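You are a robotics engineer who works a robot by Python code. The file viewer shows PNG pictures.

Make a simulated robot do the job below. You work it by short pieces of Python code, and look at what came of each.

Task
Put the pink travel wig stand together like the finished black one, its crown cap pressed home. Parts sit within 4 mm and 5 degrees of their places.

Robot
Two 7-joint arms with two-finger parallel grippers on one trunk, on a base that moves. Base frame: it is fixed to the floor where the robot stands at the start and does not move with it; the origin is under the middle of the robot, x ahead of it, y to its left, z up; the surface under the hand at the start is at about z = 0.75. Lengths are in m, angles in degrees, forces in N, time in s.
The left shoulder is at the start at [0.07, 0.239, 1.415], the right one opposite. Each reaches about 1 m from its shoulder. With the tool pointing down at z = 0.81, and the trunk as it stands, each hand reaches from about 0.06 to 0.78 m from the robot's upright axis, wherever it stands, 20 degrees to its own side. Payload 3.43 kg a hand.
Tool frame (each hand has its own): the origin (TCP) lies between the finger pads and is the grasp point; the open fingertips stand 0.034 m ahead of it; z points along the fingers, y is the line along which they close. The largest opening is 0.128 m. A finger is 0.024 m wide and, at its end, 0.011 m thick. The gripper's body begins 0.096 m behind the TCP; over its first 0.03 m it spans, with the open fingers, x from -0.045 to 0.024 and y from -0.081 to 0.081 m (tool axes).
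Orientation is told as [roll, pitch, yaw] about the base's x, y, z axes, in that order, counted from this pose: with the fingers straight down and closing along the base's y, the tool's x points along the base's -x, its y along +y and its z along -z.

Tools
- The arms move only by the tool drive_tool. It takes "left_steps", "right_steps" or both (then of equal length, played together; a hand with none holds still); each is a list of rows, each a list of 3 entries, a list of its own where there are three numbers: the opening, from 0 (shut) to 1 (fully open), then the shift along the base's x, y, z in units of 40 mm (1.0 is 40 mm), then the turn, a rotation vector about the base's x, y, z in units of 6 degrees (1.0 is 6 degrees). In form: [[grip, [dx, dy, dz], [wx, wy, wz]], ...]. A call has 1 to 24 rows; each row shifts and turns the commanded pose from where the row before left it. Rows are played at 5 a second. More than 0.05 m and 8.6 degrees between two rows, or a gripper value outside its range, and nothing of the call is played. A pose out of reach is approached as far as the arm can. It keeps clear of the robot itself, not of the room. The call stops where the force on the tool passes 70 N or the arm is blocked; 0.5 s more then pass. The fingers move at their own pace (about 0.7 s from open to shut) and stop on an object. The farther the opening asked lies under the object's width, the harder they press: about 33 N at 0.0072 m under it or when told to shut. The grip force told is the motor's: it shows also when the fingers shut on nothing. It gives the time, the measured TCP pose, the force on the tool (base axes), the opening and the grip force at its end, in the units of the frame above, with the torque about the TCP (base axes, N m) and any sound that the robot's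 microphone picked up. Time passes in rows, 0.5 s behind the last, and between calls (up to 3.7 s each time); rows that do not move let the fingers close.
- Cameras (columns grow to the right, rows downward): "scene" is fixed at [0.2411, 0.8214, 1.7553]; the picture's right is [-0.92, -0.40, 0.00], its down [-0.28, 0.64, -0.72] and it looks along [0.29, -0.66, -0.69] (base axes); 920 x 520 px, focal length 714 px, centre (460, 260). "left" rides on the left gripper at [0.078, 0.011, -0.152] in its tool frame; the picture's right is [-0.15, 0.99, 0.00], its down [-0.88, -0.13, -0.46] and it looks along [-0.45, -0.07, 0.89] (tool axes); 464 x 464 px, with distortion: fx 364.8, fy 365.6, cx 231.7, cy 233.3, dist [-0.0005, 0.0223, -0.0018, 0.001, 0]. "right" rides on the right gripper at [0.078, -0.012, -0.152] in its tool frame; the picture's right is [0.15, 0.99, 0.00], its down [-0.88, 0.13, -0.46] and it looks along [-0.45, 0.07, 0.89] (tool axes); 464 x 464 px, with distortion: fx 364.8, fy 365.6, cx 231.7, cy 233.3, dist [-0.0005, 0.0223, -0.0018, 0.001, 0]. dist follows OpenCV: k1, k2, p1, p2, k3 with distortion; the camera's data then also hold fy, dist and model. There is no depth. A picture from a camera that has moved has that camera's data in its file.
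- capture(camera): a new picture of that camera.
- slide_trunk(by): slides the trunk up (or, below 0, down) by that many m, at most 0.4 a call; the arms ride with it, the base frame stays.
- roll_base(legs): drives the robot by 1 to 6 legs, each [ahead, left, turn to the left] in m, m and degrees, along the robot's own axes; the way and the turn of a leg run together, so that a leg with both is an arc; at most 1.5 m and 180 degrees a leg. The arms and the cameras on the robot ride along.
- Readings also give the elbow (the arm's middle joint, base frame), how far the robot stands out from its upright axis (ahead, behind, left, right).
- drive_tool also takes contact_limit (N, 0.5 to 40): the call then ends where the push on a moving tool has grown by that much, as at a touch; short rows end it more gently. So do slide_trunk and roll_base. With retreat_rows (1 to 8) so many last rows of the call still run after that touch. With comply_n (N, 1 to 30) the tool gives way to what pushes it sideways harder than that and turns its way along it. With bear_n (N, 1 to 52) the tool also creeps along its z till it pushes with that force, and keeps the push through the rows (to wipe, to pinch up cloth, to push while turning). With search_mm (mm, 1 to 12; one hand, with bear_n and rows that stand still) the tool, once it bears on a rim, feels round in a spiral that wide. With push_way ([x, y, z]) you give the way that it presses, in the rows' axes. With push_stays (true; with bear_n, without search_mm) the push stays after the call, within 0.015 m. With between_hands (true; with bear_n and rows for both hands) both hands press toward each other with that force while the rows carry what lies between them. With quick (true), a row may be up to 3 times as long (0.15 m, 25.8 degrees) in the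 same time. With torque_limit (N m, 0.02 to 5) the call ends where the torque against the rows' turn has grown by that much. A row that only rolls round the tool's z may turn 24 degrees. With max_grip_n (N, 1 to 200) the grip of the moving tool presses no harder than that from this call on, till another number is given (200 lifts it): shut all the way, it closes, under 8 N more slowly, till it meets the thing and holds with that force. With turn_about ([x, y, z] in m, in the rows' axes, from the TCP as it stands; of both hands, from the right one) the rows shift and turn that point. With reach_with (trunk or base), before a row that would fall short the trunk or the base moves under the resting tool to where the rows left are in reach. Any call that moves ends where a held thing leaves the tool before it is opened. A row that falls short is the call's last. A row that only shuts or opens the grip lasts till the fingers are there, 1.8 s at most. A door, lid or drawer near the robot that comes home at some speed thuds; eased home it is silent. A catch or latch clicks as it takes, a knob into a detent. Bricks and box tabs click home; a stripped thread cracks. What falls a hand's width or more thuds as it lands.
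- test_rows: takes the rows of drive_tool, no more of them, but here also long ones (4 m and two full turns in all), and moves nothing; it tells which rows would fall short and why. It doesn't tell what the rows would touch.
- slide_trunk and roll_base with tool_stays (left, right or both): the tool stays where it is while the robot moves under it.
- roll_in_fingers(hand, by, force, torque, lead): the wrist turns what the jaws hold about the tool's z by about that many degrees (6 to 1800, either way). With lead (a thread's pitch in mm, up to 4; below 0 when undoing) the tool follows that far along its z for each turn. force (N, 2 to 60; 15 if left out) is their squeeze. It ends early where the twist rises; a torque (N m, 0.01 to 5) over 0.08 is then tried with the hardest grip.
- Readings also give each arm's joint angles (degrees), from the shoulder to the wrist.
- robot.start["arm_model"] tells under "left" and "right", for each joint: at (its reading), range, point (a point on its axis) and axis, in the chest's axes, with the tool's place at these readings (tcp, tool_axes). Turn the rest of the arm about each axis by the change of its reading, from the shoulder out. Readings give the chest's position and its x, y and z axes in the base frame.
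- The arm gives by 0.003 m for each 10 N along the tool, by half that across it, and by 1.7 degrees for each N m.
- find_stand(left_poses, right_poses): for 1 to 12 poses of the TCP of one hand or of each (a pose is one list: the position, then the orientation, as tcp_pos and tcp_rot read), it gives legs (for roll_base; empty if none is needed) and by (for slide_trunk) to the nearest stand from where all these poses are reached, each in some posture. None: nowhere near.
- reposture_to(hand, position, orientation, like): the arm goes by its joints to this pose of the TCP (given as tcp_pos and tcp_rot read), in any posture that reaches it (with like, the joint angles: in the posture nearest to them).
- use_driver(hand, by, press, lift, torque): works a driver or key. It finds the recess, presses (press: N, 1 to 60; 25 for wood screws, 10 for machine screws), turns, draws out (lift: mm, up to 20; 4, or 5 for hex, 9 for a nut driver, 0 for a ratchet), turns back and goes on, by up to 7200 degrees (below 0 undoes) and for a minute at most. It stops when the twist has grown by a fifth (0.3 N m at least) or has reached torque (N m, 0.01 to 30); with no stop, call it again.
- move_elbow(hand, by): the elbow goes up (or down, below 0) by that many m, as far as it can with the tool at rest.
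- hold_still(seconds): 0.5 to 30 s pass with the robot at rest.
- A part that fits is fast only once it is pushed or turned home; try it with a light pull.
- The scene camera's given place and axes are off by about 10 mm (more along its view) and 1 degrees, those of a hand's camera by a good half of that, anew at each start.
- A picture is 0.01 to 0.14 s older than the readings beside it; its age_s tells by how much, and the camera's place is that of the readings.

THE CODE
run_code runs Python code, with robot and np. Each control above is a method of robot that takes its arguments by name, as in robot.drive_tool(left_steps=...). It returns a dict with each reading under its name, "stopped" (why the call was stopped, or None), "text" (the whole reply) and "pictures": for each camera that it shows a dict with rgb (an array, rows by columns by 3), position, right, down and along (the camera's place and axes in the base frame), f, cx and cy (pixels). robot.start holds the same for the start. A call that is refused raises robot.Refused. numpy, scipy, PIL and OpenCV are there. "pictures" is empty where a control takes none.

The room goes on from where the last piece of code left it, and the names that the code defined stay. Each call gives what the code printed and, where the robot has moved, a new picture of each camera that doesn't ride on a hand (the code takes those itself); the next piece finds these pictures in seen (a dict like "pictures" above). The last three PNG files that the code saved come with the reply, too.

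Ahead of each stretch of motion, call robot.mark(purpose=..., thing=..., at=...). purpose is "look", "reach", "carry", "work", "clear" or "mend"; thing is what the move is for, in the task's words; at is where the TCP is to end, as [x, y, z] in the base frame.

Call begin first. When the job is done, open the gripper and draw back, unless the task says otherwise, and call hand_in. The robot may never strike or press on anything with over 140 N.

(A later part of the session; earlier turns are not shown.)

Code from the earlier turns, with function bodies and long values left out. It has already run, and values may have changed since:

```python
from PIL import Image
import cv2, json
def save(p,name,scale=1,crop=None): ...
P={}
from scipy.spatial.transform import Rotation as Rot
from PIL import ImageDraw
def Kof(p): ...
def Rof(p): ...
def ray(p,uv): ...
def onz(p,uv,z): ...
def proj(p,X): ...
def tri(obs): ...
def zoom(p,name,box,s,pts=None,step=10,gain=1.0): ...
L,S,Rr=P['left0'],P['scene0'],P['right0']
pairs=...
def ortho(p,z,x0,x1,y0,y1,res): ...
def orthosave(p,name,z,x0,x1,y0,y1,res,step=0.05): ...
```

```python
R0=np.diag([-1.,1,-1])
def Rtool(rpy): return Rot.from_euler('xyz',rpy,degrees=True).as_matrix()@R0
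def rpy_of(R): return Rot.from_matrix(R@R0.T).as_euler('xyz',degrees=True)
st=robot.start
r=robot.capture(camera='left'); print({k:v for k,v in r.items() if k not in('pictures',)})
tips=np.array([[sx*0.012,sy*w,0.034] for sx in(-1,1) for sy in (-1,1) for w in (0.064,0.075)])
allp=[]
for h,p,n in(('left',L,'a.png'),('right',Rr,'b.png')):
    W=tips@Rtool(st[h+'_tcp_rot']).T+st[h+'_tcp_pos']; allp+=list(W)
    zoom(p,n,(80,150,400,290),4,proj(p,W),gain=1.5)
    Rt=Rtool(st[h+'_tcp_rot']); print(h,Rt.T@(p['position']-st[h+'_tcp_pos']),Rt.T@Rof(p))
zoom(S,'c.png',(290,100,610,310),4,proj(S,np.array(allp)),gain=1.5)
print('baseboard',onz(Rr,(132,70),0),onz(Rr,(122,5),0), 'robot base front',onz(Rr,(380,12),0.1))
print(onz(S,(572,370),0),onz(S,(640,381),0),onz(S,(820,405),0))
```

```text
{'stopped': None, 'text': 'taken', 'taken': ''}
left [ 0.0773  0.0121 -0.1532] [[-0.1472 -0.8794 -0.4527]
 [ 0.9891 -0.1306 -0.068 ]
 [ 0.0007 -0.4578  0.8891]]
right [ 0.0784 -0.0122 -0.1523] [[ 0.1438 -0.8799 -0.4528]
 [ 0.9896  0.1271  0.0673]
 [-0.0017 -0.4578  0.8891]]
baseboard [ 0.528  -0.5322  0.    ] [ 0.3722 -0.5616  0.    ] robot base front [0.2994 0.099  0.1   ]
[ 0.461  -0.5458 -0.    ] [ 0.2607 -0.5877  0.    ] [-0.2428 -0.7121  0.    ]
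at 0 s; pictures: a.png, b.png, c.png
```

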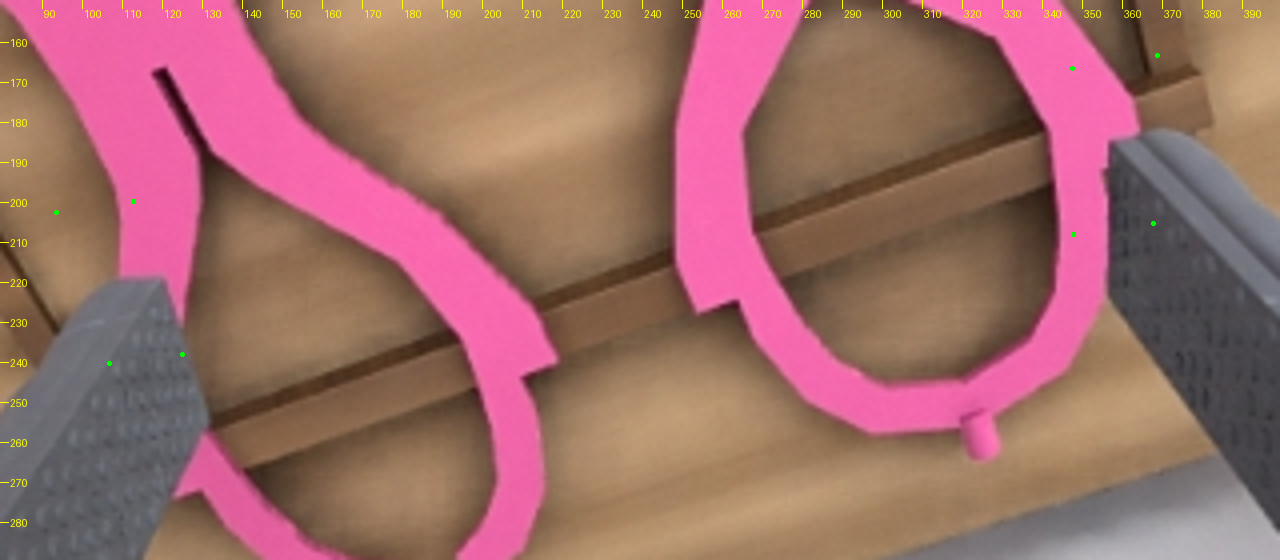

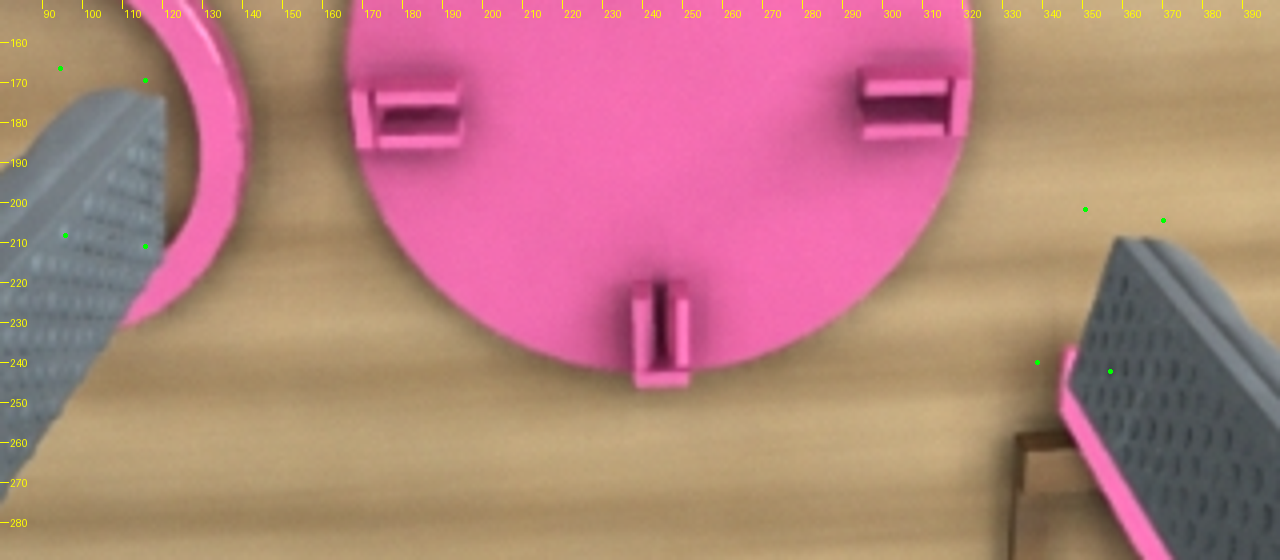

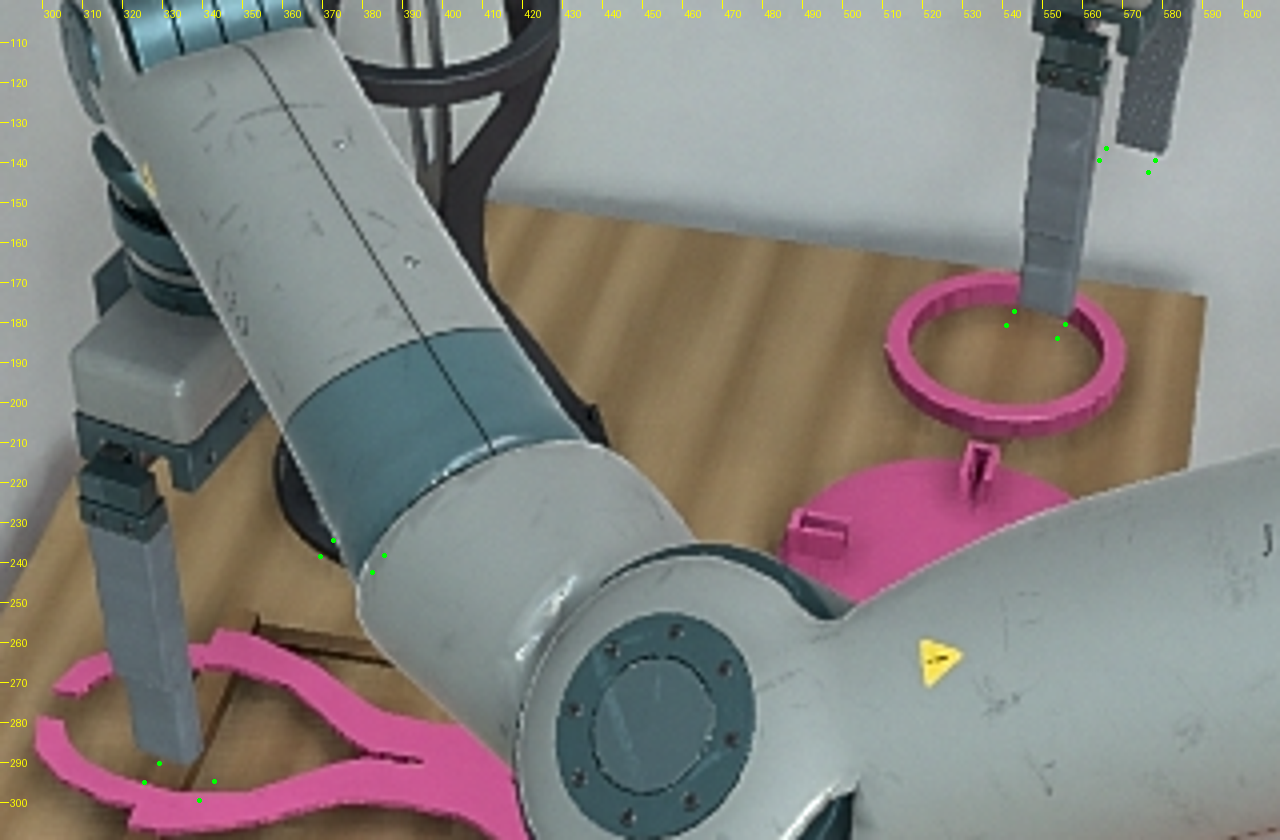

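```python
from scipy.optimize import least_squares
AM=st['arm_model']
def fk(h,q,chest=None,ax=None):
    m=AM[h]; chest=np.array(st['chest position'] if chest is None else chest); C=np.array(st['chest axes'] if ax is None else ax).T
    R=np.eye(3);t=np.zeros(3);pts=[]
    for i in range(7):
        p=np.array(m['point'][i]);a=np.array(m['axis'][i]);a=a/np.linalg.norm(a)
        pts.append(chest+C@(R@p+t))
        Ri=Rot.from_rotvec(a*np.radians(q[i]-m['at'][i])).as_matrix()
        t=t+R@(p-Ri@p);R=R@Ri
    return chest+C@(R@np.array(m['tcp'])+t),C@R@np.array(m['tool_axes']).T,np.array(pts)
for h in('left','right'):
    p,R,pts=fk(h,st[h+'_joint angles']);print(p,rpy_of(R),pts[3],np.linalg.norm(pts[3]-pts[1]),np.linalg.norm(pts[5]-pts[3]))
def ik(h,p,R,q0,chest=None,ax=None,w=1e-4):
    rg=np.array(AM[h]['range'])
    def f(q):
        a,B,_=fk(h,q,chest,ax); return np.r_[a-p,0.3*Rot.from_matrix(B@R.T).as_rotvec(),w*np.radians(q-q0)]
    s=least_squares(f,np.clip(q0,rg[:,0]+1,rg[:,1]-1),bounds=(rg[:,0],rg[:,1]),max_nfev=60); return s.x,np.linalg.norm(s.fun[:6])
def vv(p): return -p[0]*np.sin(np.radians(13))+p[1]*np.cos(np.radians(13))
def fam(h,p,rpy,dz=0,n=14,dx=0,dy=0):
    rg=np.array(AM[h]['range']);rs=np.random.RandomState(0);out=[]
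    ch=np.array(st['chest position'])+[dx,dy,dz]
    for i in range(n):
        q0=np.array(st[h+'_joint angles'])+rs.randn(7)*[25,25,40,10,70,60,90]
        q,e=ik(h,np.array(p),Rtool(rpy),q0,ch)
        if e<1e-3: out.append((q,fk(h,q,ch)[2][3]))
    print(h,p,rpy,dz)
    for q,e in sorted(out,key=lambda o:o[1][1])[::2]: print('   ',q.round(0),e.round(2),round(vv(e),2))
for dz in(-0.15,):
    fam('right',[0.725,0.022,0.79],[0,0,13],dz)
    fam('right',[0.53,-0.225,0.905],[0,-90,8.5],dz)
    fam('left',[0.69,0.19,0.79],[0,0,13],dz)
    fam('left',[0.547,-0.2,0.905],[0,-90,-81.5],dz)
    fam('left',[0.547,-0.2,1.15],[0,-90,-81.5],dz)
    fam('right',[0.58,-0.35,0.79],[0,0,0],dz)
    fam('right',[0.52,-0.19,1.12],[0,0,53],dz)
    fam('left',[0.55,-0.22,1.13],[0,0,-40],dz)
```

```text
[0.7062 0.1464 1.0043] [ 0.0505 -0.219   0.0277] [0.4262 0.3324 1.197 ] 0.4296575381044138 0.33816338011805364
[ 0.494  -0.2421  1.0136] [-0.0267 -0.2284 -0.05  ] [ 0.3036 -0.5146  1.1851] 0.4296080774483204 0.3382258577569789
right [0.725, 0.022, 0.79] [0, 0, 13] -0.15
    [ 71.  -4. -93.  37.  80. -74.  30.] [ 0.47 -0.18  1.13] -0.28
    [ 68.  -4. -82.  37.  69. -78.  29.] [ 0.46 -0.17  1.11] -0.27
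    [  74.   -4. -102.   37.   89.  -70.   31.] [ 0.47 -0.17  1.14] -0.28
    [ 65.  -5. -74.  37.  61. -81.  28.] [ 0.46 -0.17  1.1 ] -0.27
    [ 65.  -5. -72.  37.  59. -81.  27.] [ 0.46 -0.17  1.09] -0.27
    [ 61.  -6. -60.  37.  48. -85.  25.] [ 0.45 -0.16  1.08] -0.26
    [ 58.  -9. -47.  37.  35. -88.  21.] [ 0.44 -0.15  1.06] -0.24
right [0.53, -0.225, 0.905] [0, -90, 8.5] -0.15
    [ 31.  54. -88. 123. -62. -70. 107.] [ 0.21 -0.56  1.03] -0.6
    [ 37.  54. -96. 123. -61. -74. 110.] [ 0.23 -0.56  1.04] -0.6
    [  7.  49. -57. 123. -63. -53.  98.] [ 0.12 -0.54  0.97] -0.56
    [ -2.  44. -43. 123. -62. -44.  91.] [ 0.08 -0.52  0.94] -0.52
    [-17.  20. -13. 123. -36. -18.  49.] [-0.02 -0.38  0.87] -0.37
    [-19.   4.   0. 124.  28. -16. -23.] [-0.04 -0.27  0.85] -0.25
left [0.69, 0.19, 0.79] [0, 0, 13] -0.15
    [  39.    2.  -12.   69.    9. -108.   24.] [0.36 0.25 0.95] 0.16
    [  42.    9.  -24.   69.   23. -105.   33.] [0.37 0.29 0.97] 0.2
    [  94.   13. -147.   69.  -58.   41. -128.] [0.49 0.32 1.27] 0.2
    [  46.   15.  -38.   69.   37. -100.   41.] [0.39 0.33 0.99] 0.24
    [ 50.  19. -50.  69.  47. -95.  47.] [0.4  0.36 1.02] 0.26
    [  79.   24. -111.   69.  -91.   63. -120.] [0.46 0.39 1.18] 0.27
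    [ 61.  25. -75.  69.  65. -83.  55.] [0.42 0.39 1.08] 0.29
left [0.547, -0.2, 0.905] [0, -90, -81.5] -0.15
    [ 15.  -7. -24.  86.  82. -57. -75.] [0.21 0.18 0.86] 0.13
    [ 16.  -5. -27.  86.  84. -54. -75.] [0.21 0.19 0.86] 0.14
    [ 21.   3. -39.  86.  94. -43. -75.] [0.25 0.24 0.88] 0.18
    [ 23.   5. -43.  86.  98. -40. -75.] [0.26 0.26 0.88] 0.19
    [  59.   16. -102.   86. -129.  -21. -172.] [0.42 0.33 1.04] 0.23
    [ 45.  17. -81.  86. -12.  15.  58.] [0.37 0.33 0.97] 0.24
left [0.547, -0.2, 1.15] [0, -90, -81.5] -0.15
    [ 29. -11. -24. 109.  64. -67. -34.] [0.3  0.15 0.91] 0.08
    [ 30.  -9. -25. 109.  65. -65. -33.] [0.3  0.16 0.92] 0.09
    [ 33.  -3. -31. 109.  67. -58. -29.] [0.32 0.2  0.92] 0.12
    [ 38.   4. -39. 109.  69. -48. -24.] [0.35 0.25 0.94] 0.16
    [ 59.  19. -69. 109.  68. -18.  -3.] [0.43 0.35 1.06] 0.24
    [ 66.  21. -78. 109.  55. -10.  14.] [0.45 0.36 1.1 ] 0.25
right [0.58, -0.35, 0.79] [0, 0, 0] -0.15
    [ 62.  51. -85.  93.  71. -74.  44.] [ 0.33 -0.55  1.13] -0.61
    [ 49.  49. -64.  93.  64. -84.  40.] [ 0.31 -0.54  1.07] -0.6
    [ 45.  47. -59.  93.  61. -87.  38.] [ 0.3  -0.54  1.06] -0.59
    [  43.   47.  -56.   93. -120.   89. -142.] [ 0.3  -0.53  1.05] -0.59
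    [ 37.  43. -45.  93.  55. -95.  34.] [ 0.29 -0.52  1.02] -0.57
    [  32.   39.  -35.   93.   49. -100.   29.] [ 0.28 -0.49  0.99] -0.54
    [  29.   35.  -28.   93.   44. -104.   25.] [ 0.27 -0.47  0.97] -0.52
right [0.52, -0.19, 1.12] [0, 0, 53] -0.15
    [  86.   41.  -70.  117.   96. -107.   23.] [ 0.41 -0.49  1.25] -0.57
    [  81.   39.  -63.  117.   94. -112.   24.] [ 0.42 -0.48  1.23] -0.57
    [  80.   38.  -61.  117.   93. -114.   24.] [ 0.42 -0.48  1.22] -0.56
    [  79.   38.  -59.  117.   93. -115.   24.] [ 0.42 -0.48  1.21] -0.56
    [  79.   38.  -59.  117.   93. -115.   24.] [ 0.42 -0.48  1.21] -0.56
    [  79.   38.  -59.  117.   93. -115.   24.] [ 0.42 -0.48  1.21] -0.56
    [  79.   38.  -59.  117.   93. -115.   24.] [ 0.42 -0.48  1.21] -0.56
left [0.55, -0.22, 1.13] [0, 0, -40] -0.15
    [  83.  -18.  -62.   68.   71. -115.   40.] [0.47 0.08 1.23] -0.03
    [  86.  -17.  -67.   68.   77. -111.   41.] [0.47 0.09 1.25] -0.02
    [  91.  -15.  -73.   68.   84. -106.   42.] [0.47 0.1  1.28] -0.01
    [  91.  -15.  -75.   68.   86. -104.   42.] [0.47 0.1  1.28] -0.01
    [  93.  -15.  -76.   68.   88. -103.   42.] [0.47 0.1  1.29] -0.01
    [  94.  -14.  -79.   68.   90. -101.   42.] [0.47 0.1  1.3 ] -0.01
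    [ 98. -14. -84.  68.  96. -97.  42.] [0.47 0.11 1.32] -0.0
at 0 s; pictures: none, as the robot has not moved
```

```python
LOG=[dict(r=st,left=L,right=Rr,scene=S)]
cur=st
def show(r):
    print('t',r['time'],'stopped',r['stopped'])
    for h in('left','right'):
        print(' ',h,r[h+'_tcp_pos'],r[h+'_tcp_rot'],'F',r[h+'_ft_force'],'T',r[h+'_torque'],'w',r[h+'_grip_width'],r[h+'_grasp_force'],'\n     q',r[h+'_joint angles'],'elb',r[h+'_elbow'],round(vv(r[h+'_elbow']),3))
    print(' ',r['robot x, y, heading'],r['chest position'],r['chest axes'][2],{k:v for k,v in r.items() if k not in st and k not in('text',)})
def snap(r):
    global cur
    cur=r; e=dict(r=r)
    for c in('left','right','scene'): e[c]=robot.capture(camera=c)['pictures'][c]
    LOG.append(e); show(r); print('log',len(LOG)-1); return e
robot.mark(purpose='reach',thing='pink frames of the wig stand',at=[0.474,-0.125,1.01])
r=robot.roll_base(legs=[[-0.027,0.117,0]]); print(r['text'][:300])
e=snap(r); save(e['left'],'l.png',2);save(e['right'],'r.png',2)
```

```text
time: 2.0
left_tcp_pos: [0.6844, 0.2603, 1.0005]
left_tcp_rot: [0.2, 0.2, 0.2]
left_ft_force: [-0.6, 0.3, 0.4]
left_torque: [0.0, 0.03, 0.01]
left_grip_width: 0.1281
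left_grasp_force: 0.1
left_joint angles: [55.8, 15.7, -50.8, 69.5, 48.5, -100.9, 37.9]
left_elbow: [0.4018, 0.4462, 1.1986]
right_tcp_
t 2.0 stopped None
  left [0.6844, 0.2603, 1.0005] [0.2, 0.2, 0.2] F [-0.6, 0.3, 0.4] T [0.0, 0.03, 0.01] w 0.1281 0.1 
     q [55.8, 15.7, -50.8, 69.5, 48.5, -100.9, 37.9] elb [0.4018, 0.4462, 1.1986] 0.344
  right [0.4738, -0.1278, 1.01] [0.0, 0.1, 0.2] F [0.5, 0.4, -0.5] T [0.04, -0.01, 0.04] w 0.1282 0.0 
     q [42.3, 43.5, -54.0, 118.0, 60.2, -103.7, 60.0] elb [0.2797, -0.3998, 1.1856] -0.452
  [-0.0241, 0.1176, -0.1] [-0.0219, 0.1138, 1.4148] [0.0044, -0.0015, 1.0] {}
log 1
at 2 s; pictures: scene, l.png, r.png
```

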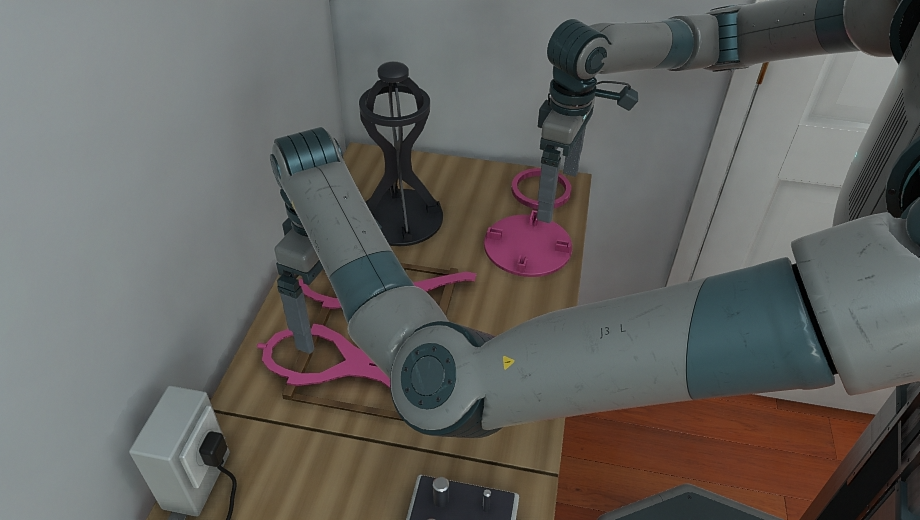

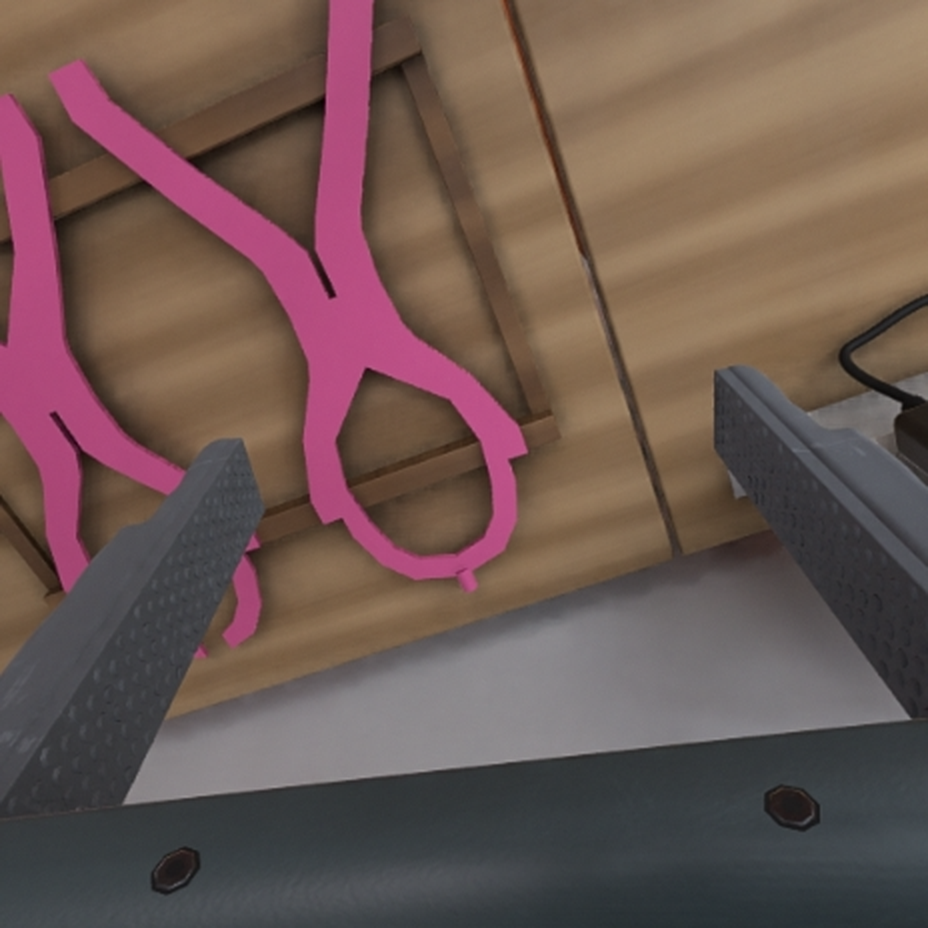

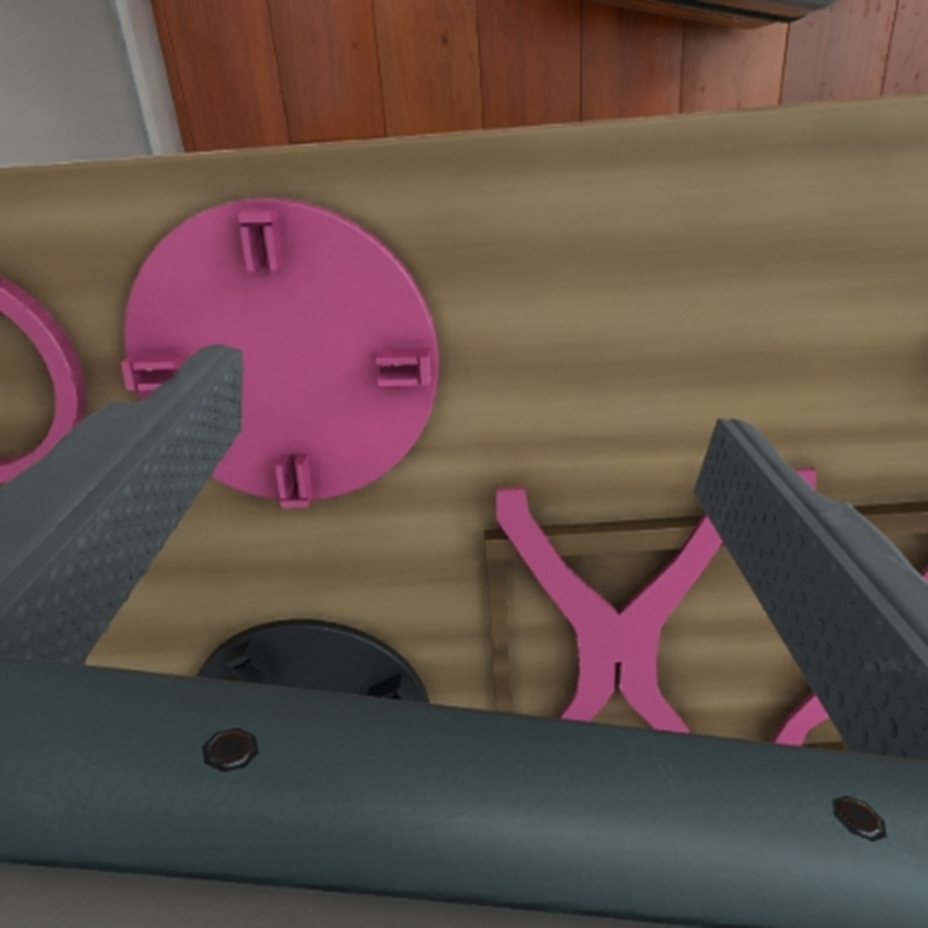

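```python
zoom(LOG[1]['scene'],'a.png',(345,50,595,290),5,gain=1.8)
robot.mark(purpose='reach',thing='pink frames of the wig stand',at=[0.474,-0.128,0.88])
r=robot.slide_trunk(by=-0.13)
e=snap(r); save(e['left'],'l.png',2);save(e['right'],'r.png',2)
for e in LOG:
    for h in('left','right'):
        Rt=Rtool(e['r'][h+'_tcp_rot']); print(h,Rt.T@(e[h]['position']-e['r'][h+'_tcp_pos']),Rot.from_matrix(Rt.T@Rof(e[h])).as_euler('xyz',degrees=True))
```

```text
t 4.3 stopped None
  left [0.6839, 0.2623, 0.871] [0.1, 0.0, 0.2] F [-0.9, -0.3, 0.5] T [-0.03, -0.02, 0.0] w 0.1281 0.1 
     q [55.9, 15.6, -50.7, 69.4, 48.5, -100.9, 37.9] elb [0.4006, 0.448, 1.067] 0.346
  right [0.4728, -0.1268, 0.8805] [0.0, 0.1, 0.2] F [1.2, 0.6, 0.5] T [0.0, -0.02, -0.01] w 0.1282 0.0 
     q [42.3, 43.5, -53.9, 118.0, 60.2, -103.8, 60.0] elb [0.2797, -0.3986, 1.0532] -0.451
  [-0.0241, 0.1176, -0.1] [-0.0224, 0.1143, 1.2833] [0.0039, -0.0007, 1.0] {}
log 2
left [ 0.0773  0.0121 -0.1532] [-27.2432  -0.0417  98.4656]
right [ 0.0784 -0.0122 -0.1523] [-27.2433   0.0955  81.7337]
left [ 0.0778  0.0138 -0.1517] [-27.2207  -0.0746  98.4554]
right [ 0.0793 -0.011  -0.152 ] [-27.0034   0.0572  81.4897]
left [ 0.0781  0.0112 -0.152 ] [-26.9258   0.0116  98.4219]
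right [ 0.0789 -0.0105 -0.1535] [-27.0958   0.09    81.6539]
at 4 s; pictures: scene, a.png, l.png, r.png
```

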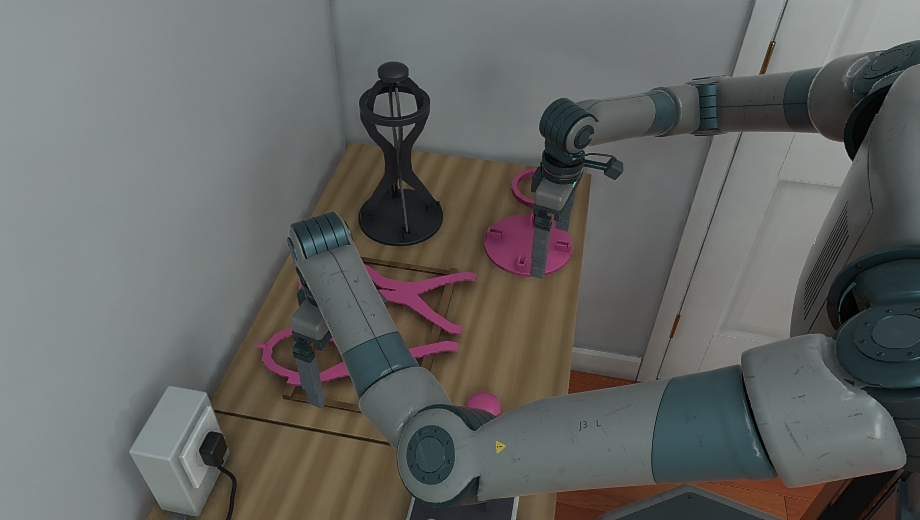

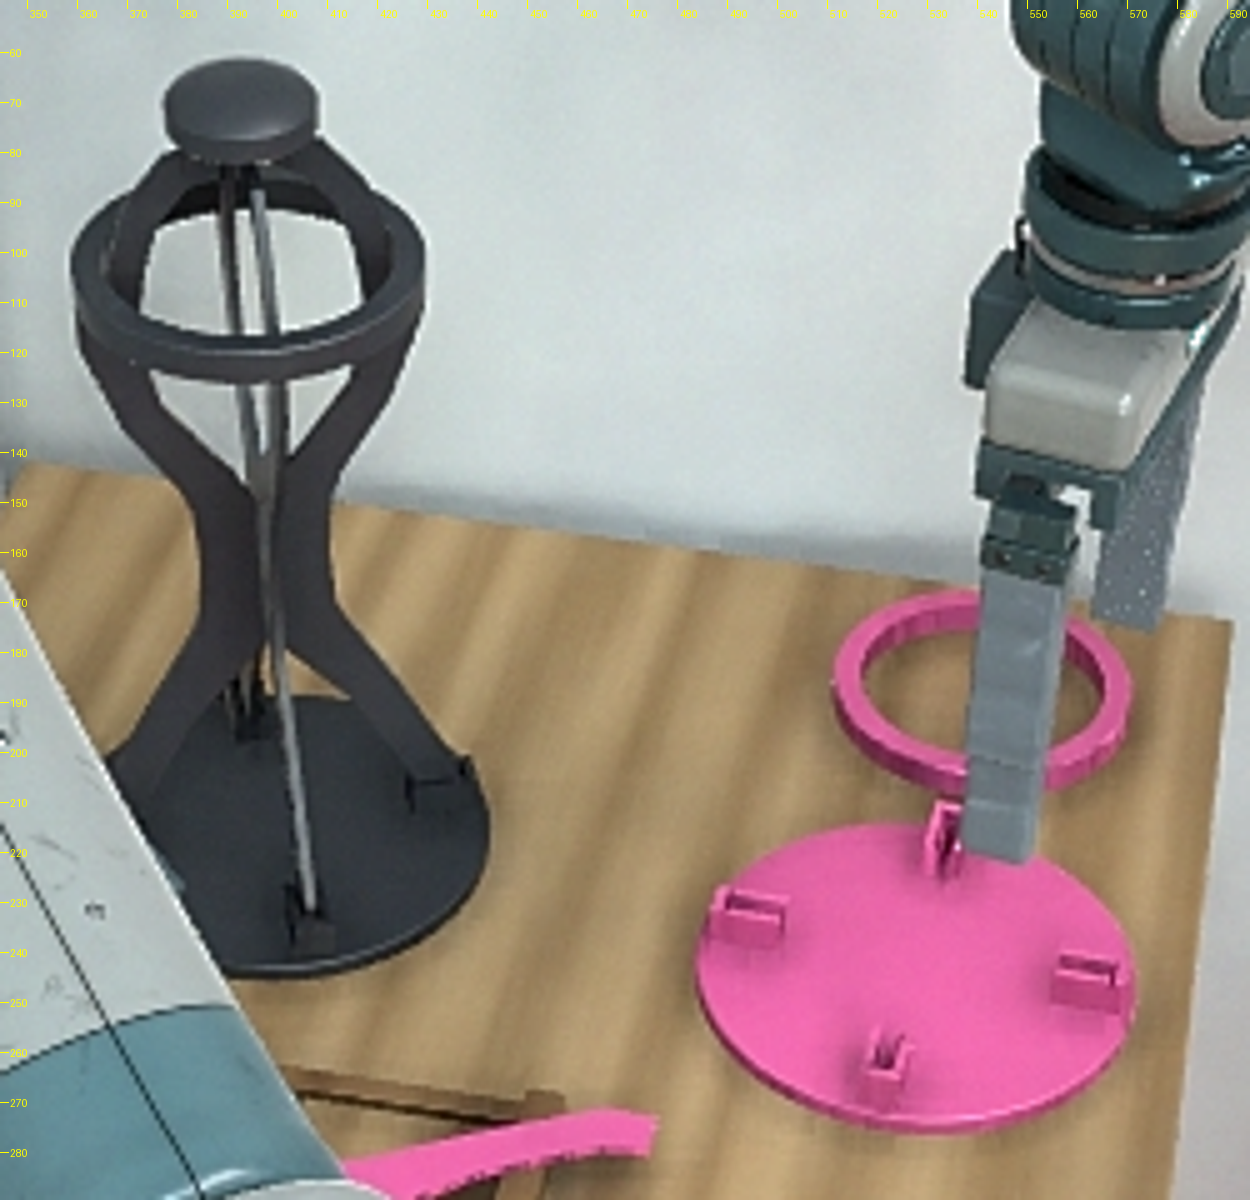

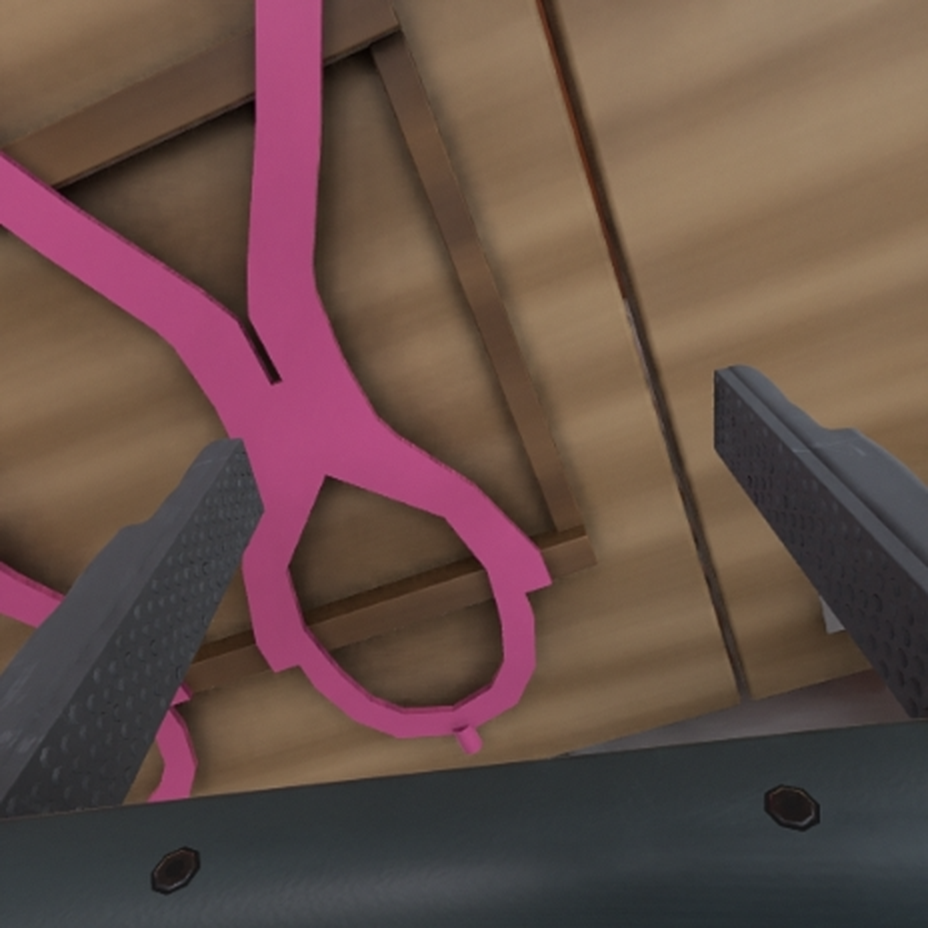

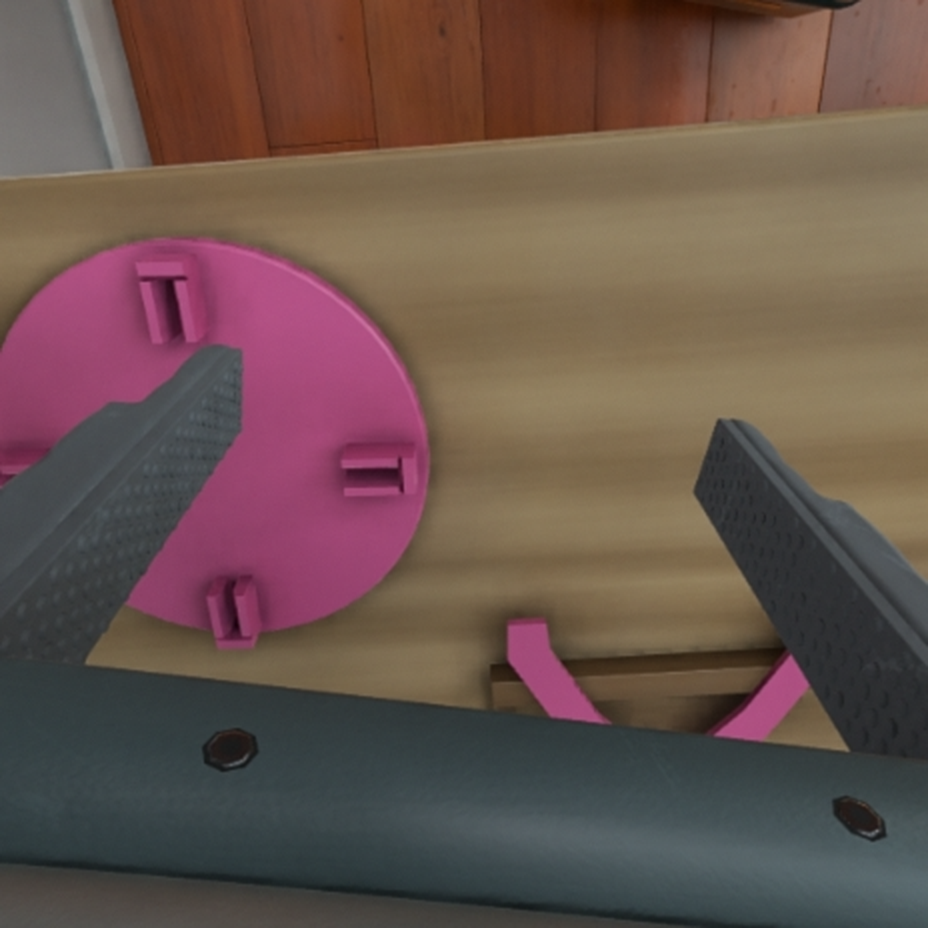

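```python
from scipy.spatial.transform import Slerp
from scipy.interpolate import PchipInterpolator
def pose(h,r=None):
    r=r or cur; return np.array(r[h+'_tcp_pos'],float),Rtool(r[h+'_tcp_rot'])
def mkrows(p0,R0_,g0,wps,v=0.036,w=6.5,n=None):
    Ps=[np.array(p0)]+[np.array(a[0],float) for a in wps]; Rs=[R0_]+[a[1] for a in wps]; G=[g0]+[a[2] for a in wps]
    c=[0]
    for i in range(1,len(Ps)):
        c.append(c[-1]+max(np.linalg.norm(Ps[i]-Ps[i-1])/v,np.degrees(Rot.from_matrix(Rs[i]@Rs[i-1].T).magnitude())/w,1e-3))
    c=np.array(c); n=n or int(np.ceil(c[-1]*1.12+0.5))
    sp=np.minimum(1,np.minimum(np.arange(n)+1,n-np.arange(n))/2.2); s=np.r_[0,np.cumsum(sp)]; s=np.clip(s/s[-1]*c[-1],0,c[-1])
    PP=PchipInterpolator(c,np.array(Ps))(s); RR=Slerp(c,Rot.from_matrix(np.array(Rs)))(s); GG=np.interp(s,c,G)
    return [[float(GG[i+1]),((PP[i+1]-PP[i])/0.04).tolist(),(np.degrees((RR[i+1]*RR[i].inv()).as_rotvec())/6).tolist()] for i in range(n)]
GR={'left':1.0,'right':1.0}
def plan(h,wps,**k):
    p,R=pose(h); return mkrows(p,R,GR[h],wps,**k)
def drive(left=None,right=None,**k):
    a={}
    if left: a['left_steps']=left
    if right: a['right_steps']=right
    r=robot.drive_tool(**a,**k)
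    if left: GR['left']=left[-1][0]
    if right: GR['right']=right[-1][0]
    global cur; cur=r
    return r
tgt=[0.715,0.025,0.865]
rows=plan('right',[(tgt,Rtool([0,0,13]),0.6)])
t=robot.test_rows(right_steps=rows); print(len(rows),t)
```

```text
10 {'stopped': None, 'text': 'every row is in reach', 'every row is in reach': '', 'pictures': {}}
at 4 s; pictures: scene
```

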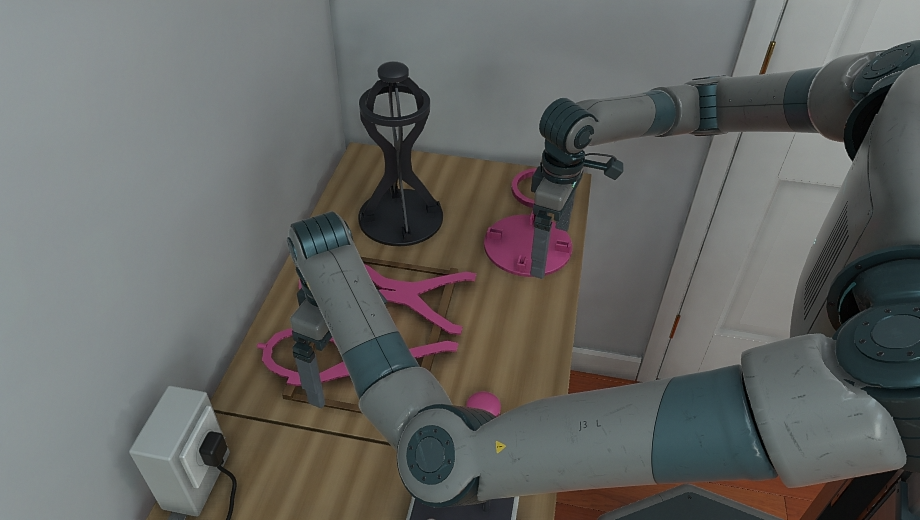

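```python
tgt=[0.655,0.005,0.87]
rows=plan('right',[(tgt,Rtool([0,0,12]),0.62)])
robot.mark(purpose='reach',thing='open-topped pink frame',at=tgt)
r=drive(right=rows)
e=snap(r); save(e['right'],'r.png',2)
```

```text
t 7.1 stopped None
  left [0.6853, 0.2625, 0.8708] [0.1, 0.0, 0.2] F [0.3, -0.6, -0.1] T [0.0, 0.01, -0.05] w 0.1281 0.0 
     q [55.8, 15.7, -50.7, 69.6, 48.5, -101.0, 37.9] elb [0.4006, 0.4462, 1.0666] 0.345
  right [0.6523, 0.0075, 0.8713] [0.2, 0.1, 11.8] F [-1.2, -0.4, -0.4] T [0.0, -0.02, 0.0] w 0.0789 0.0 
     q [59.1, 18.6, -63.1, 76.9, 57.7, -97.0, 37.5] elb [0.4072, -0.2313, 1.0847] -0.317
  [-0.0241, 0.1176, -0.0] [-0.022, 0.1155, 1.2844] [0.0049, 0.0, 1.0] {"right joints allow a turn about the tool's z of": [160.0, -210.0]}
log 3
at 7 s; pictures: scene, r.png
```

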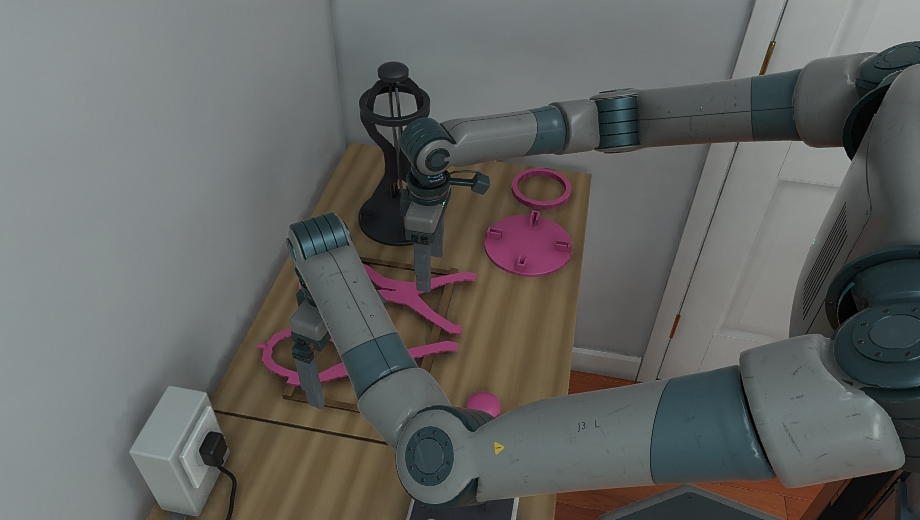

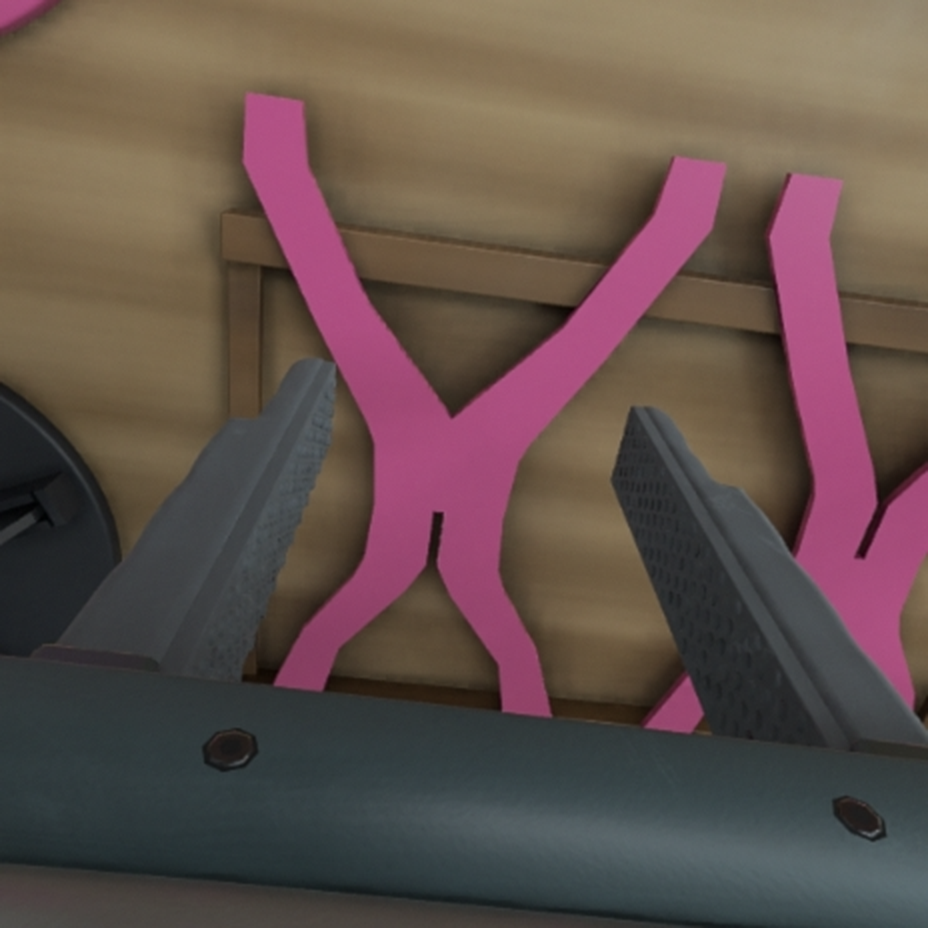

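```python
MNT={'left':(np.array([0.0783,0.0116,-0.1523]),Rot.from_euler('xyz',[-27.1,0,98.42],degrees=True).as_matrix()),
     'right':(np.array([0.0783,-0.0116,-0.1523]),Rot.from_euler('xyz',[-27.1,0,81.58],degrees=True).as_matrix())}
def toolavg(i,h):
    e=LOG[i]
    if 'ta'+h in e: return e['ta'+h]
    p1,R1=pose(h,e['r']); R2=Rof(e[h])@MNT[h][1].T
    R=Rot.from_matrix(np.array([R1,R2])).mean().as_matrix(); p2=e[h]['position']-R@MNT[h][0]
    e['ta'+h]=((p1+p2)/2,R); return e['ta'+h]
def h2(x,y): return ((x-.5)/2,(y-.5)/2)
def rv(a): return cv2.Rodrigues(np.radians(np.array(a,float)))[0]
def fproj(p,c,R,X):
    Xc=(np.atleast_2d(X)-c)@R; x=Xc[:,0]/Xc[:,2]; y=Xc[:,1]/Xc[:,2]
    k1,k2,p1,p2,k3=p.get('dist',np.zeros(5)); r2=x*x+y*y; f=1+k1*r2+k2*r2*r2
    return np.stack([(x*f+2*p1*x*y+p2*(r2+2*x*x))*p['f']+p['cx'],(y*f+p1*(r2+2*y*y)+2*p2*x*y)*p.get('fy',p['f'])+p['cy']],-1)
def toolc(Q,i,h):
    p,R=toolavg(i,h); d=Q.get('v%d%s'%(i,h),np.zeros(6)); return p+d[:3]/1000,rv(d[3:])@R
def camc(Q,i,c):
    d=Q['m'+c]
    if c=='scene': return S['position']+d[:3]/1000,Rof(S)@rv(d[3:])
    p,R=toolc(Q,i,c); return p+R@(MNT[c][0]+d[:3]/1000),R@MNT[c][1]@rv(d[3:])
def pic(i,c,Q_=None):
    p=dict(LOG[i][c]); o,R=camc(Q_ or Q,i%len(LOG),c); p.update(position=o,right=R[:,0],down=R[:,1],along=R[:,2]); return p
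def solve(Q,keys,fun,**k):
    sz=[np.size(Q[a]) for a in keys]; ix=np.r_[0,np.cumsum(sz)]
    def un(x):
        q=dict(Q)
        for j,a in enumerate(keys): q[a]=x[ix[j]:ix[j+1]]
        return q
    s=least_squares(lambda x:fun(un(x)),np.concatenate([np.ravel(Q[a]) for a in keys]).astype(float),x_scale='jac',**k)
    C=np.linalg.pinv(s.jac.T@s.jac); sd=np.sqrt(np.diag(C))
    return un(s.x),{a:sd[ix[j]:ix[j+1]] for j,a in enumerate(keys)},s
OBS={ 'Bvee':[(0,'left',(286.3,141)),(1,'left',h2(367,367)),(2,'left',h2(326,475)),(0,'scene',(345.3,359.3))],
 'Bslot':[(0,'left',(273.3,102.8)),(1,'left',h2(333,298.5)),(2,'left',h2(278,385)),(0,'scene',(368.3,363.3)),(3,'right',h2(861,560))],
 'BshR':[(0,'left',(253.5,227.2)),(1,'left',h2(323,524)),(2,'left',h2(274,672)),(0,'scene',(312.5,323.3))],
 'BshL':[(1,'left',h2(528,452)),(2,'left',h2(552,584)),(0,'scene',(286,381.5))],
 'Aslot':[(0,'left',(119,166.3)),(1,'left',h2(54,412)),(0,'scene',(395,289.7)),(1,'right',h2(618,662)),(3,'right',h2(438,512))],
 'AshL':[(0,'left',(218.6,240)),(0,'scene',(321.7,304.7))],
 'AfRo':[(1,'right',h2(498,490)),(2,'right',h2(507,624)),(3,'right',h2(247,93)),(1,'scene',(476,273))],
 'AfRi':[(1,'right',h2(526,490)),(2,'right',h2(547,623)),(3,'right',h2(304,101)),(1,'scene',(474.7,279.7))],
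 'AfLo':[(1,'right',h2(817,469)),(3,'right',h2(727,164)),(1,'left',h2(11,94))],
 'BfRo':[(3,'right',h2(791,174)),(1,'left',h2(49,75)),(0,'scene',(457.7,342))],
 'BfRi':[(3,'right',h2(843,180)),(1,'left',h2(81,59)),(0,'scene',(456.3,349.7))]}
SOCK=[((0,'right'),0,(244.9,246.3)),((0,'right'),1,(321.4,176.3)),((0,'right'),2,(244.3,96.5)),((0,'right'),3,(167.9,179.2)),
      ((1,'right'),0,h2(294.5,508)),((1,'right'),1,h2(429,370.5)),((1,'right'),2,h2(255,213)),((1,'right'),3,h2(124.5,376)),
      ((2,'right'),0,h2(235,649)),((2,'right'),1,h2(416,475)),((2,'right'),2,h2(160,264)),
      ((1,'scene'),0,(487.7,228.6)),((1,'scene'),1,(522,262)),((1,'scene'),2,(569.7,243.5)),((1,'scene'),3,(535.4,209.8))]
FING=[('right',.1282,1,-1,h2(242,350)),('right',.1282,-1,-1,h2(242,427)),('right',.1282,1,1,h2(719,419)),('right',.1282,-1,1,h2(694.5,491.5)),
('right',.0789,1,-1,h2(336,364)),('right',.0789,-1,-1,h2(335,440)),('right',.0789,1,1,h2(633,406)),('right',.0789,-1,1,h2(611,481)),
('left',.1281,1,-1,h2(243,440)),('left',.1281,-1,-1,h2(264,511)),('left',.1281,1,1,h2(714,371)),('left',.1281,-1,1,h2(714,445))]
SF=[(0,'right',-0.064,(574.5,136.3)),(1,'right',-0.064,(570,174.6)),(0,'right',0.073,(551,177.6)),(1,'right',0.073,(544,221)),(0,'left',0.073,(330.3,288.8))]
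Q={'mleft':np.zeros(6),'mright':np.zeros(6),'mscene':np.zeros(6),'zf':np.array([780.]),'sock':np.array([548,-222,8.5,83,780.]),'pad':np.array([11.3,34.])}
VK=[(0,'left'),(1,'left'),(2,'left'),(0,'right'),(1,'right'),(2,'right'),(3,'right')]
for i,h in VK: Q['v%d%s'%(i,h)]=np.zeros(6)
for k,o in OBS.items(): Q[k]=onz(LOG[o[0][0]][o[0][1]],o[0][2],0.78)[:2]*1000
def common(q,cams):
    res=[]
    for (i,c),j,uv in SOCK:
        x,y,a,R_,z=q['sock']; a=np.radians(a+90*j); X=np.array([x+R_*np.cos(a),y+R_*np.sin(a),z])/1000
        res+=list((fproj(LOG[i][c],*cams(i,c),X)[0]-uv)/0.5)
    for h,w,sx,sy,uv in FING:
        d=q['m'+h]; res+=list((fproj(LOG[0][h],MNT[h][0]+d[:3]/1000,MNT[h][1]@rv(d[3:]),np.array([sx*q['pad'][0]/1000,sy*w/2,q['pad'][1]/1000]))[0]-uv)/0.5)
    for i,h,y,uv in SF:
        p,R=toolc(q,i,h); res+=list((fproj(S,*cams(i,'scene'),p+R@[0,y,0.034])[0]-uv)/0.8)
    for h in('left','right'): res+=list(q['m'+h]/[5,5,5,.7,.7,.7])
    res+=list(q['mscene']/[12,12,12,1,1,1]); res+=[(q['pad'][1]-34)/0.7]
    for i,h in VK: res+=list(q['v%d%s'%(i,h)]/[.5,.5,.5,.08,.08,.08])
    return res
def mkcams(q):
    cc={}
    def cams(i,c):
        if c=='scene': i=0
        if (i,c) not in cc: cc[i,c]=camc(q,i,c)
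        return cc[i,c]
    return cams
def f1(q):
    cams=mkcams(q); res=[]
    for k,o in OBS.items():
        for i,c,uv in o: res+=list((fproj(LOG[i][c],*cams(i,c),np.r_[q[k],q['zf']]/1000)[0]-uv)/0.5)
    return np.array(res+common(q,cams))
Q,sd,s=solve(Q,list(Q),f1,loss='soft_l1')
for k in Q: print(k,Q[k].round(2),sd[k].round(2))
print(np.sqrt(np.mean(s.fun**2)),s.fun.round(1)[:140])
orthosave(pic(3,'right'),'a.png',Q['zf'][0]/1000,0.55,0.85,-0.12,0.22,0.0003,0.02)
orthosave(pic(0,'left'),'b.png',Q['zf'][0]/1000,0.6,0.93,-0.08,0.3,0.0003,0.02)
```

```text
mleft [ 5.37 -2.9   2.53  0.59 -0.13  0.4 ] [0.72 0.84 1.14 0.2  0.21 0.12]
mright [-2.92 -4.86  1.91  0.96  0.29 -0.24] [0.58 0.82 1.12 0.17 0.21 0.1 ]
mscene [ 8.16 -7.49 -7.03 -0.58  0.19 -1.41] [4.93 3.99 4.77 0.25 0.22 0.13]
zf [764.8] [1.3]
sock [ 544.53 -224.93    9.96   84.7   772.18] [0.82 0.84 0.16 0.39 1.6 ]
pad [11.1  33.21] [0.13 1.04]
v0left [ 0.2   0.28 -0.03  0.01 -0.02 -0.  ] [0.44 0.47 0.47 0.07 0.08 0.08]
v1left [ 0.04 -0.03  0.25 -0.03  0.01  0.04] [0.43 0.42 0.53 0.08 0.07 0.08]
v2left [-0.07 -0.   -0.08  0.    0.01  0.  ] [0.41 0.42 0.46 0.08 0.08 0.08]
v0right [ 0.    0.45  0.06  0.03 -0.    0.01] [0.42 0.58 0.47 0.08 0.07 0.08]
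v1right [ 0.23  0.16 -0.22  0.03 -0.04 -0.04] [0.45 0.45 0.5  0.08 0.08 0.08]
v2right [-0.2  -0.26  0.17 -0.01  0.02  0.02] [0.42 0.46 0.48 0.08 0.08 0.08]
v3right [-0.22 -1.17 -0.12 -0.06  0.03 -0.02] [0.43 0.62 0.47 0.11 0.08 0.08]
Bvee [721.47 197.87] [0.76 0.62]
Bslot [681.93 188.75] [0.67 0.61]
BshR [815.7  151.06] [1.11 0.83]
BshL [786.53 280.41] [1.03 0.74]
Aslot [721.25  16.76] [0.79 0.75]
AshL [825.68 108.1 ] [1.17 0.91]
AfRo [601.47 -89.56] [0.61 0.76]
AfRi [597.56 -72.38] [0.6 0.7]
AfLo [566.86  61.37] [0.63 0.72]
BfRo [562.31  82.02] [0.62 0.65]
BfRi [558.09  98.95] [0.63 0.67]
4.559989660808126 [ -0.1  -0.3  -0.4  -0.    0.5   0.4   0.3   0.1   0.9  -0.1   1.1  -0.   -0.5  -0.5  -0.1   0.1  -2.7  -0.1  -0.5   0.5   0.9  -0.3   0.5  -0.1
   1.9  -1.3   0.3   0.2  -0.5   0.   -0.    0.8   0.2   0.5  -0.4   0.3   0.5   0.1   0.1   0.3   0.3  -0.3  -0.1  -0.1  -0.3   0.1  -0.3   0.4
   1.6   0.5  -0.3  -0.4   0.1  -0.3   0.5  -1.3   0.3  -0.7  -0.4   0.4  -0.7  -0.9 -64.    5.3   1.1   0.2  -0.5  -0.4  -0.   -0.2   0.    0.5
   0.2   0.9   0.   -0.1  -0.4   0.1  -0.6   0.9   0.1  -0.4   0.4   0.5   0.   -0.6   0.2   1.1   0.6  -0.9   0.    0.6  -0.   -0.1   0.4   0.1
   0.3  -0.5  -1.8   2.3  -0.8  -0.6  -0.   -0.5  -2.9   4.5   0.5   0.1   0.6  -0.1   1.   -0.1  -0.6   1.    0.2   0.2   0.9  -0.7   1.9  -0.2
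  -3.3   0.6  -2.1   0.5  -0.   -1.8  -0.5  -0.3   0.7  -1.8  -0.2  -0.   -0.1   1.9   0.1   0.4  -0.8  -0.2  -0.2  -0.7]
at 7 s; pictures: a.png, b.png
```

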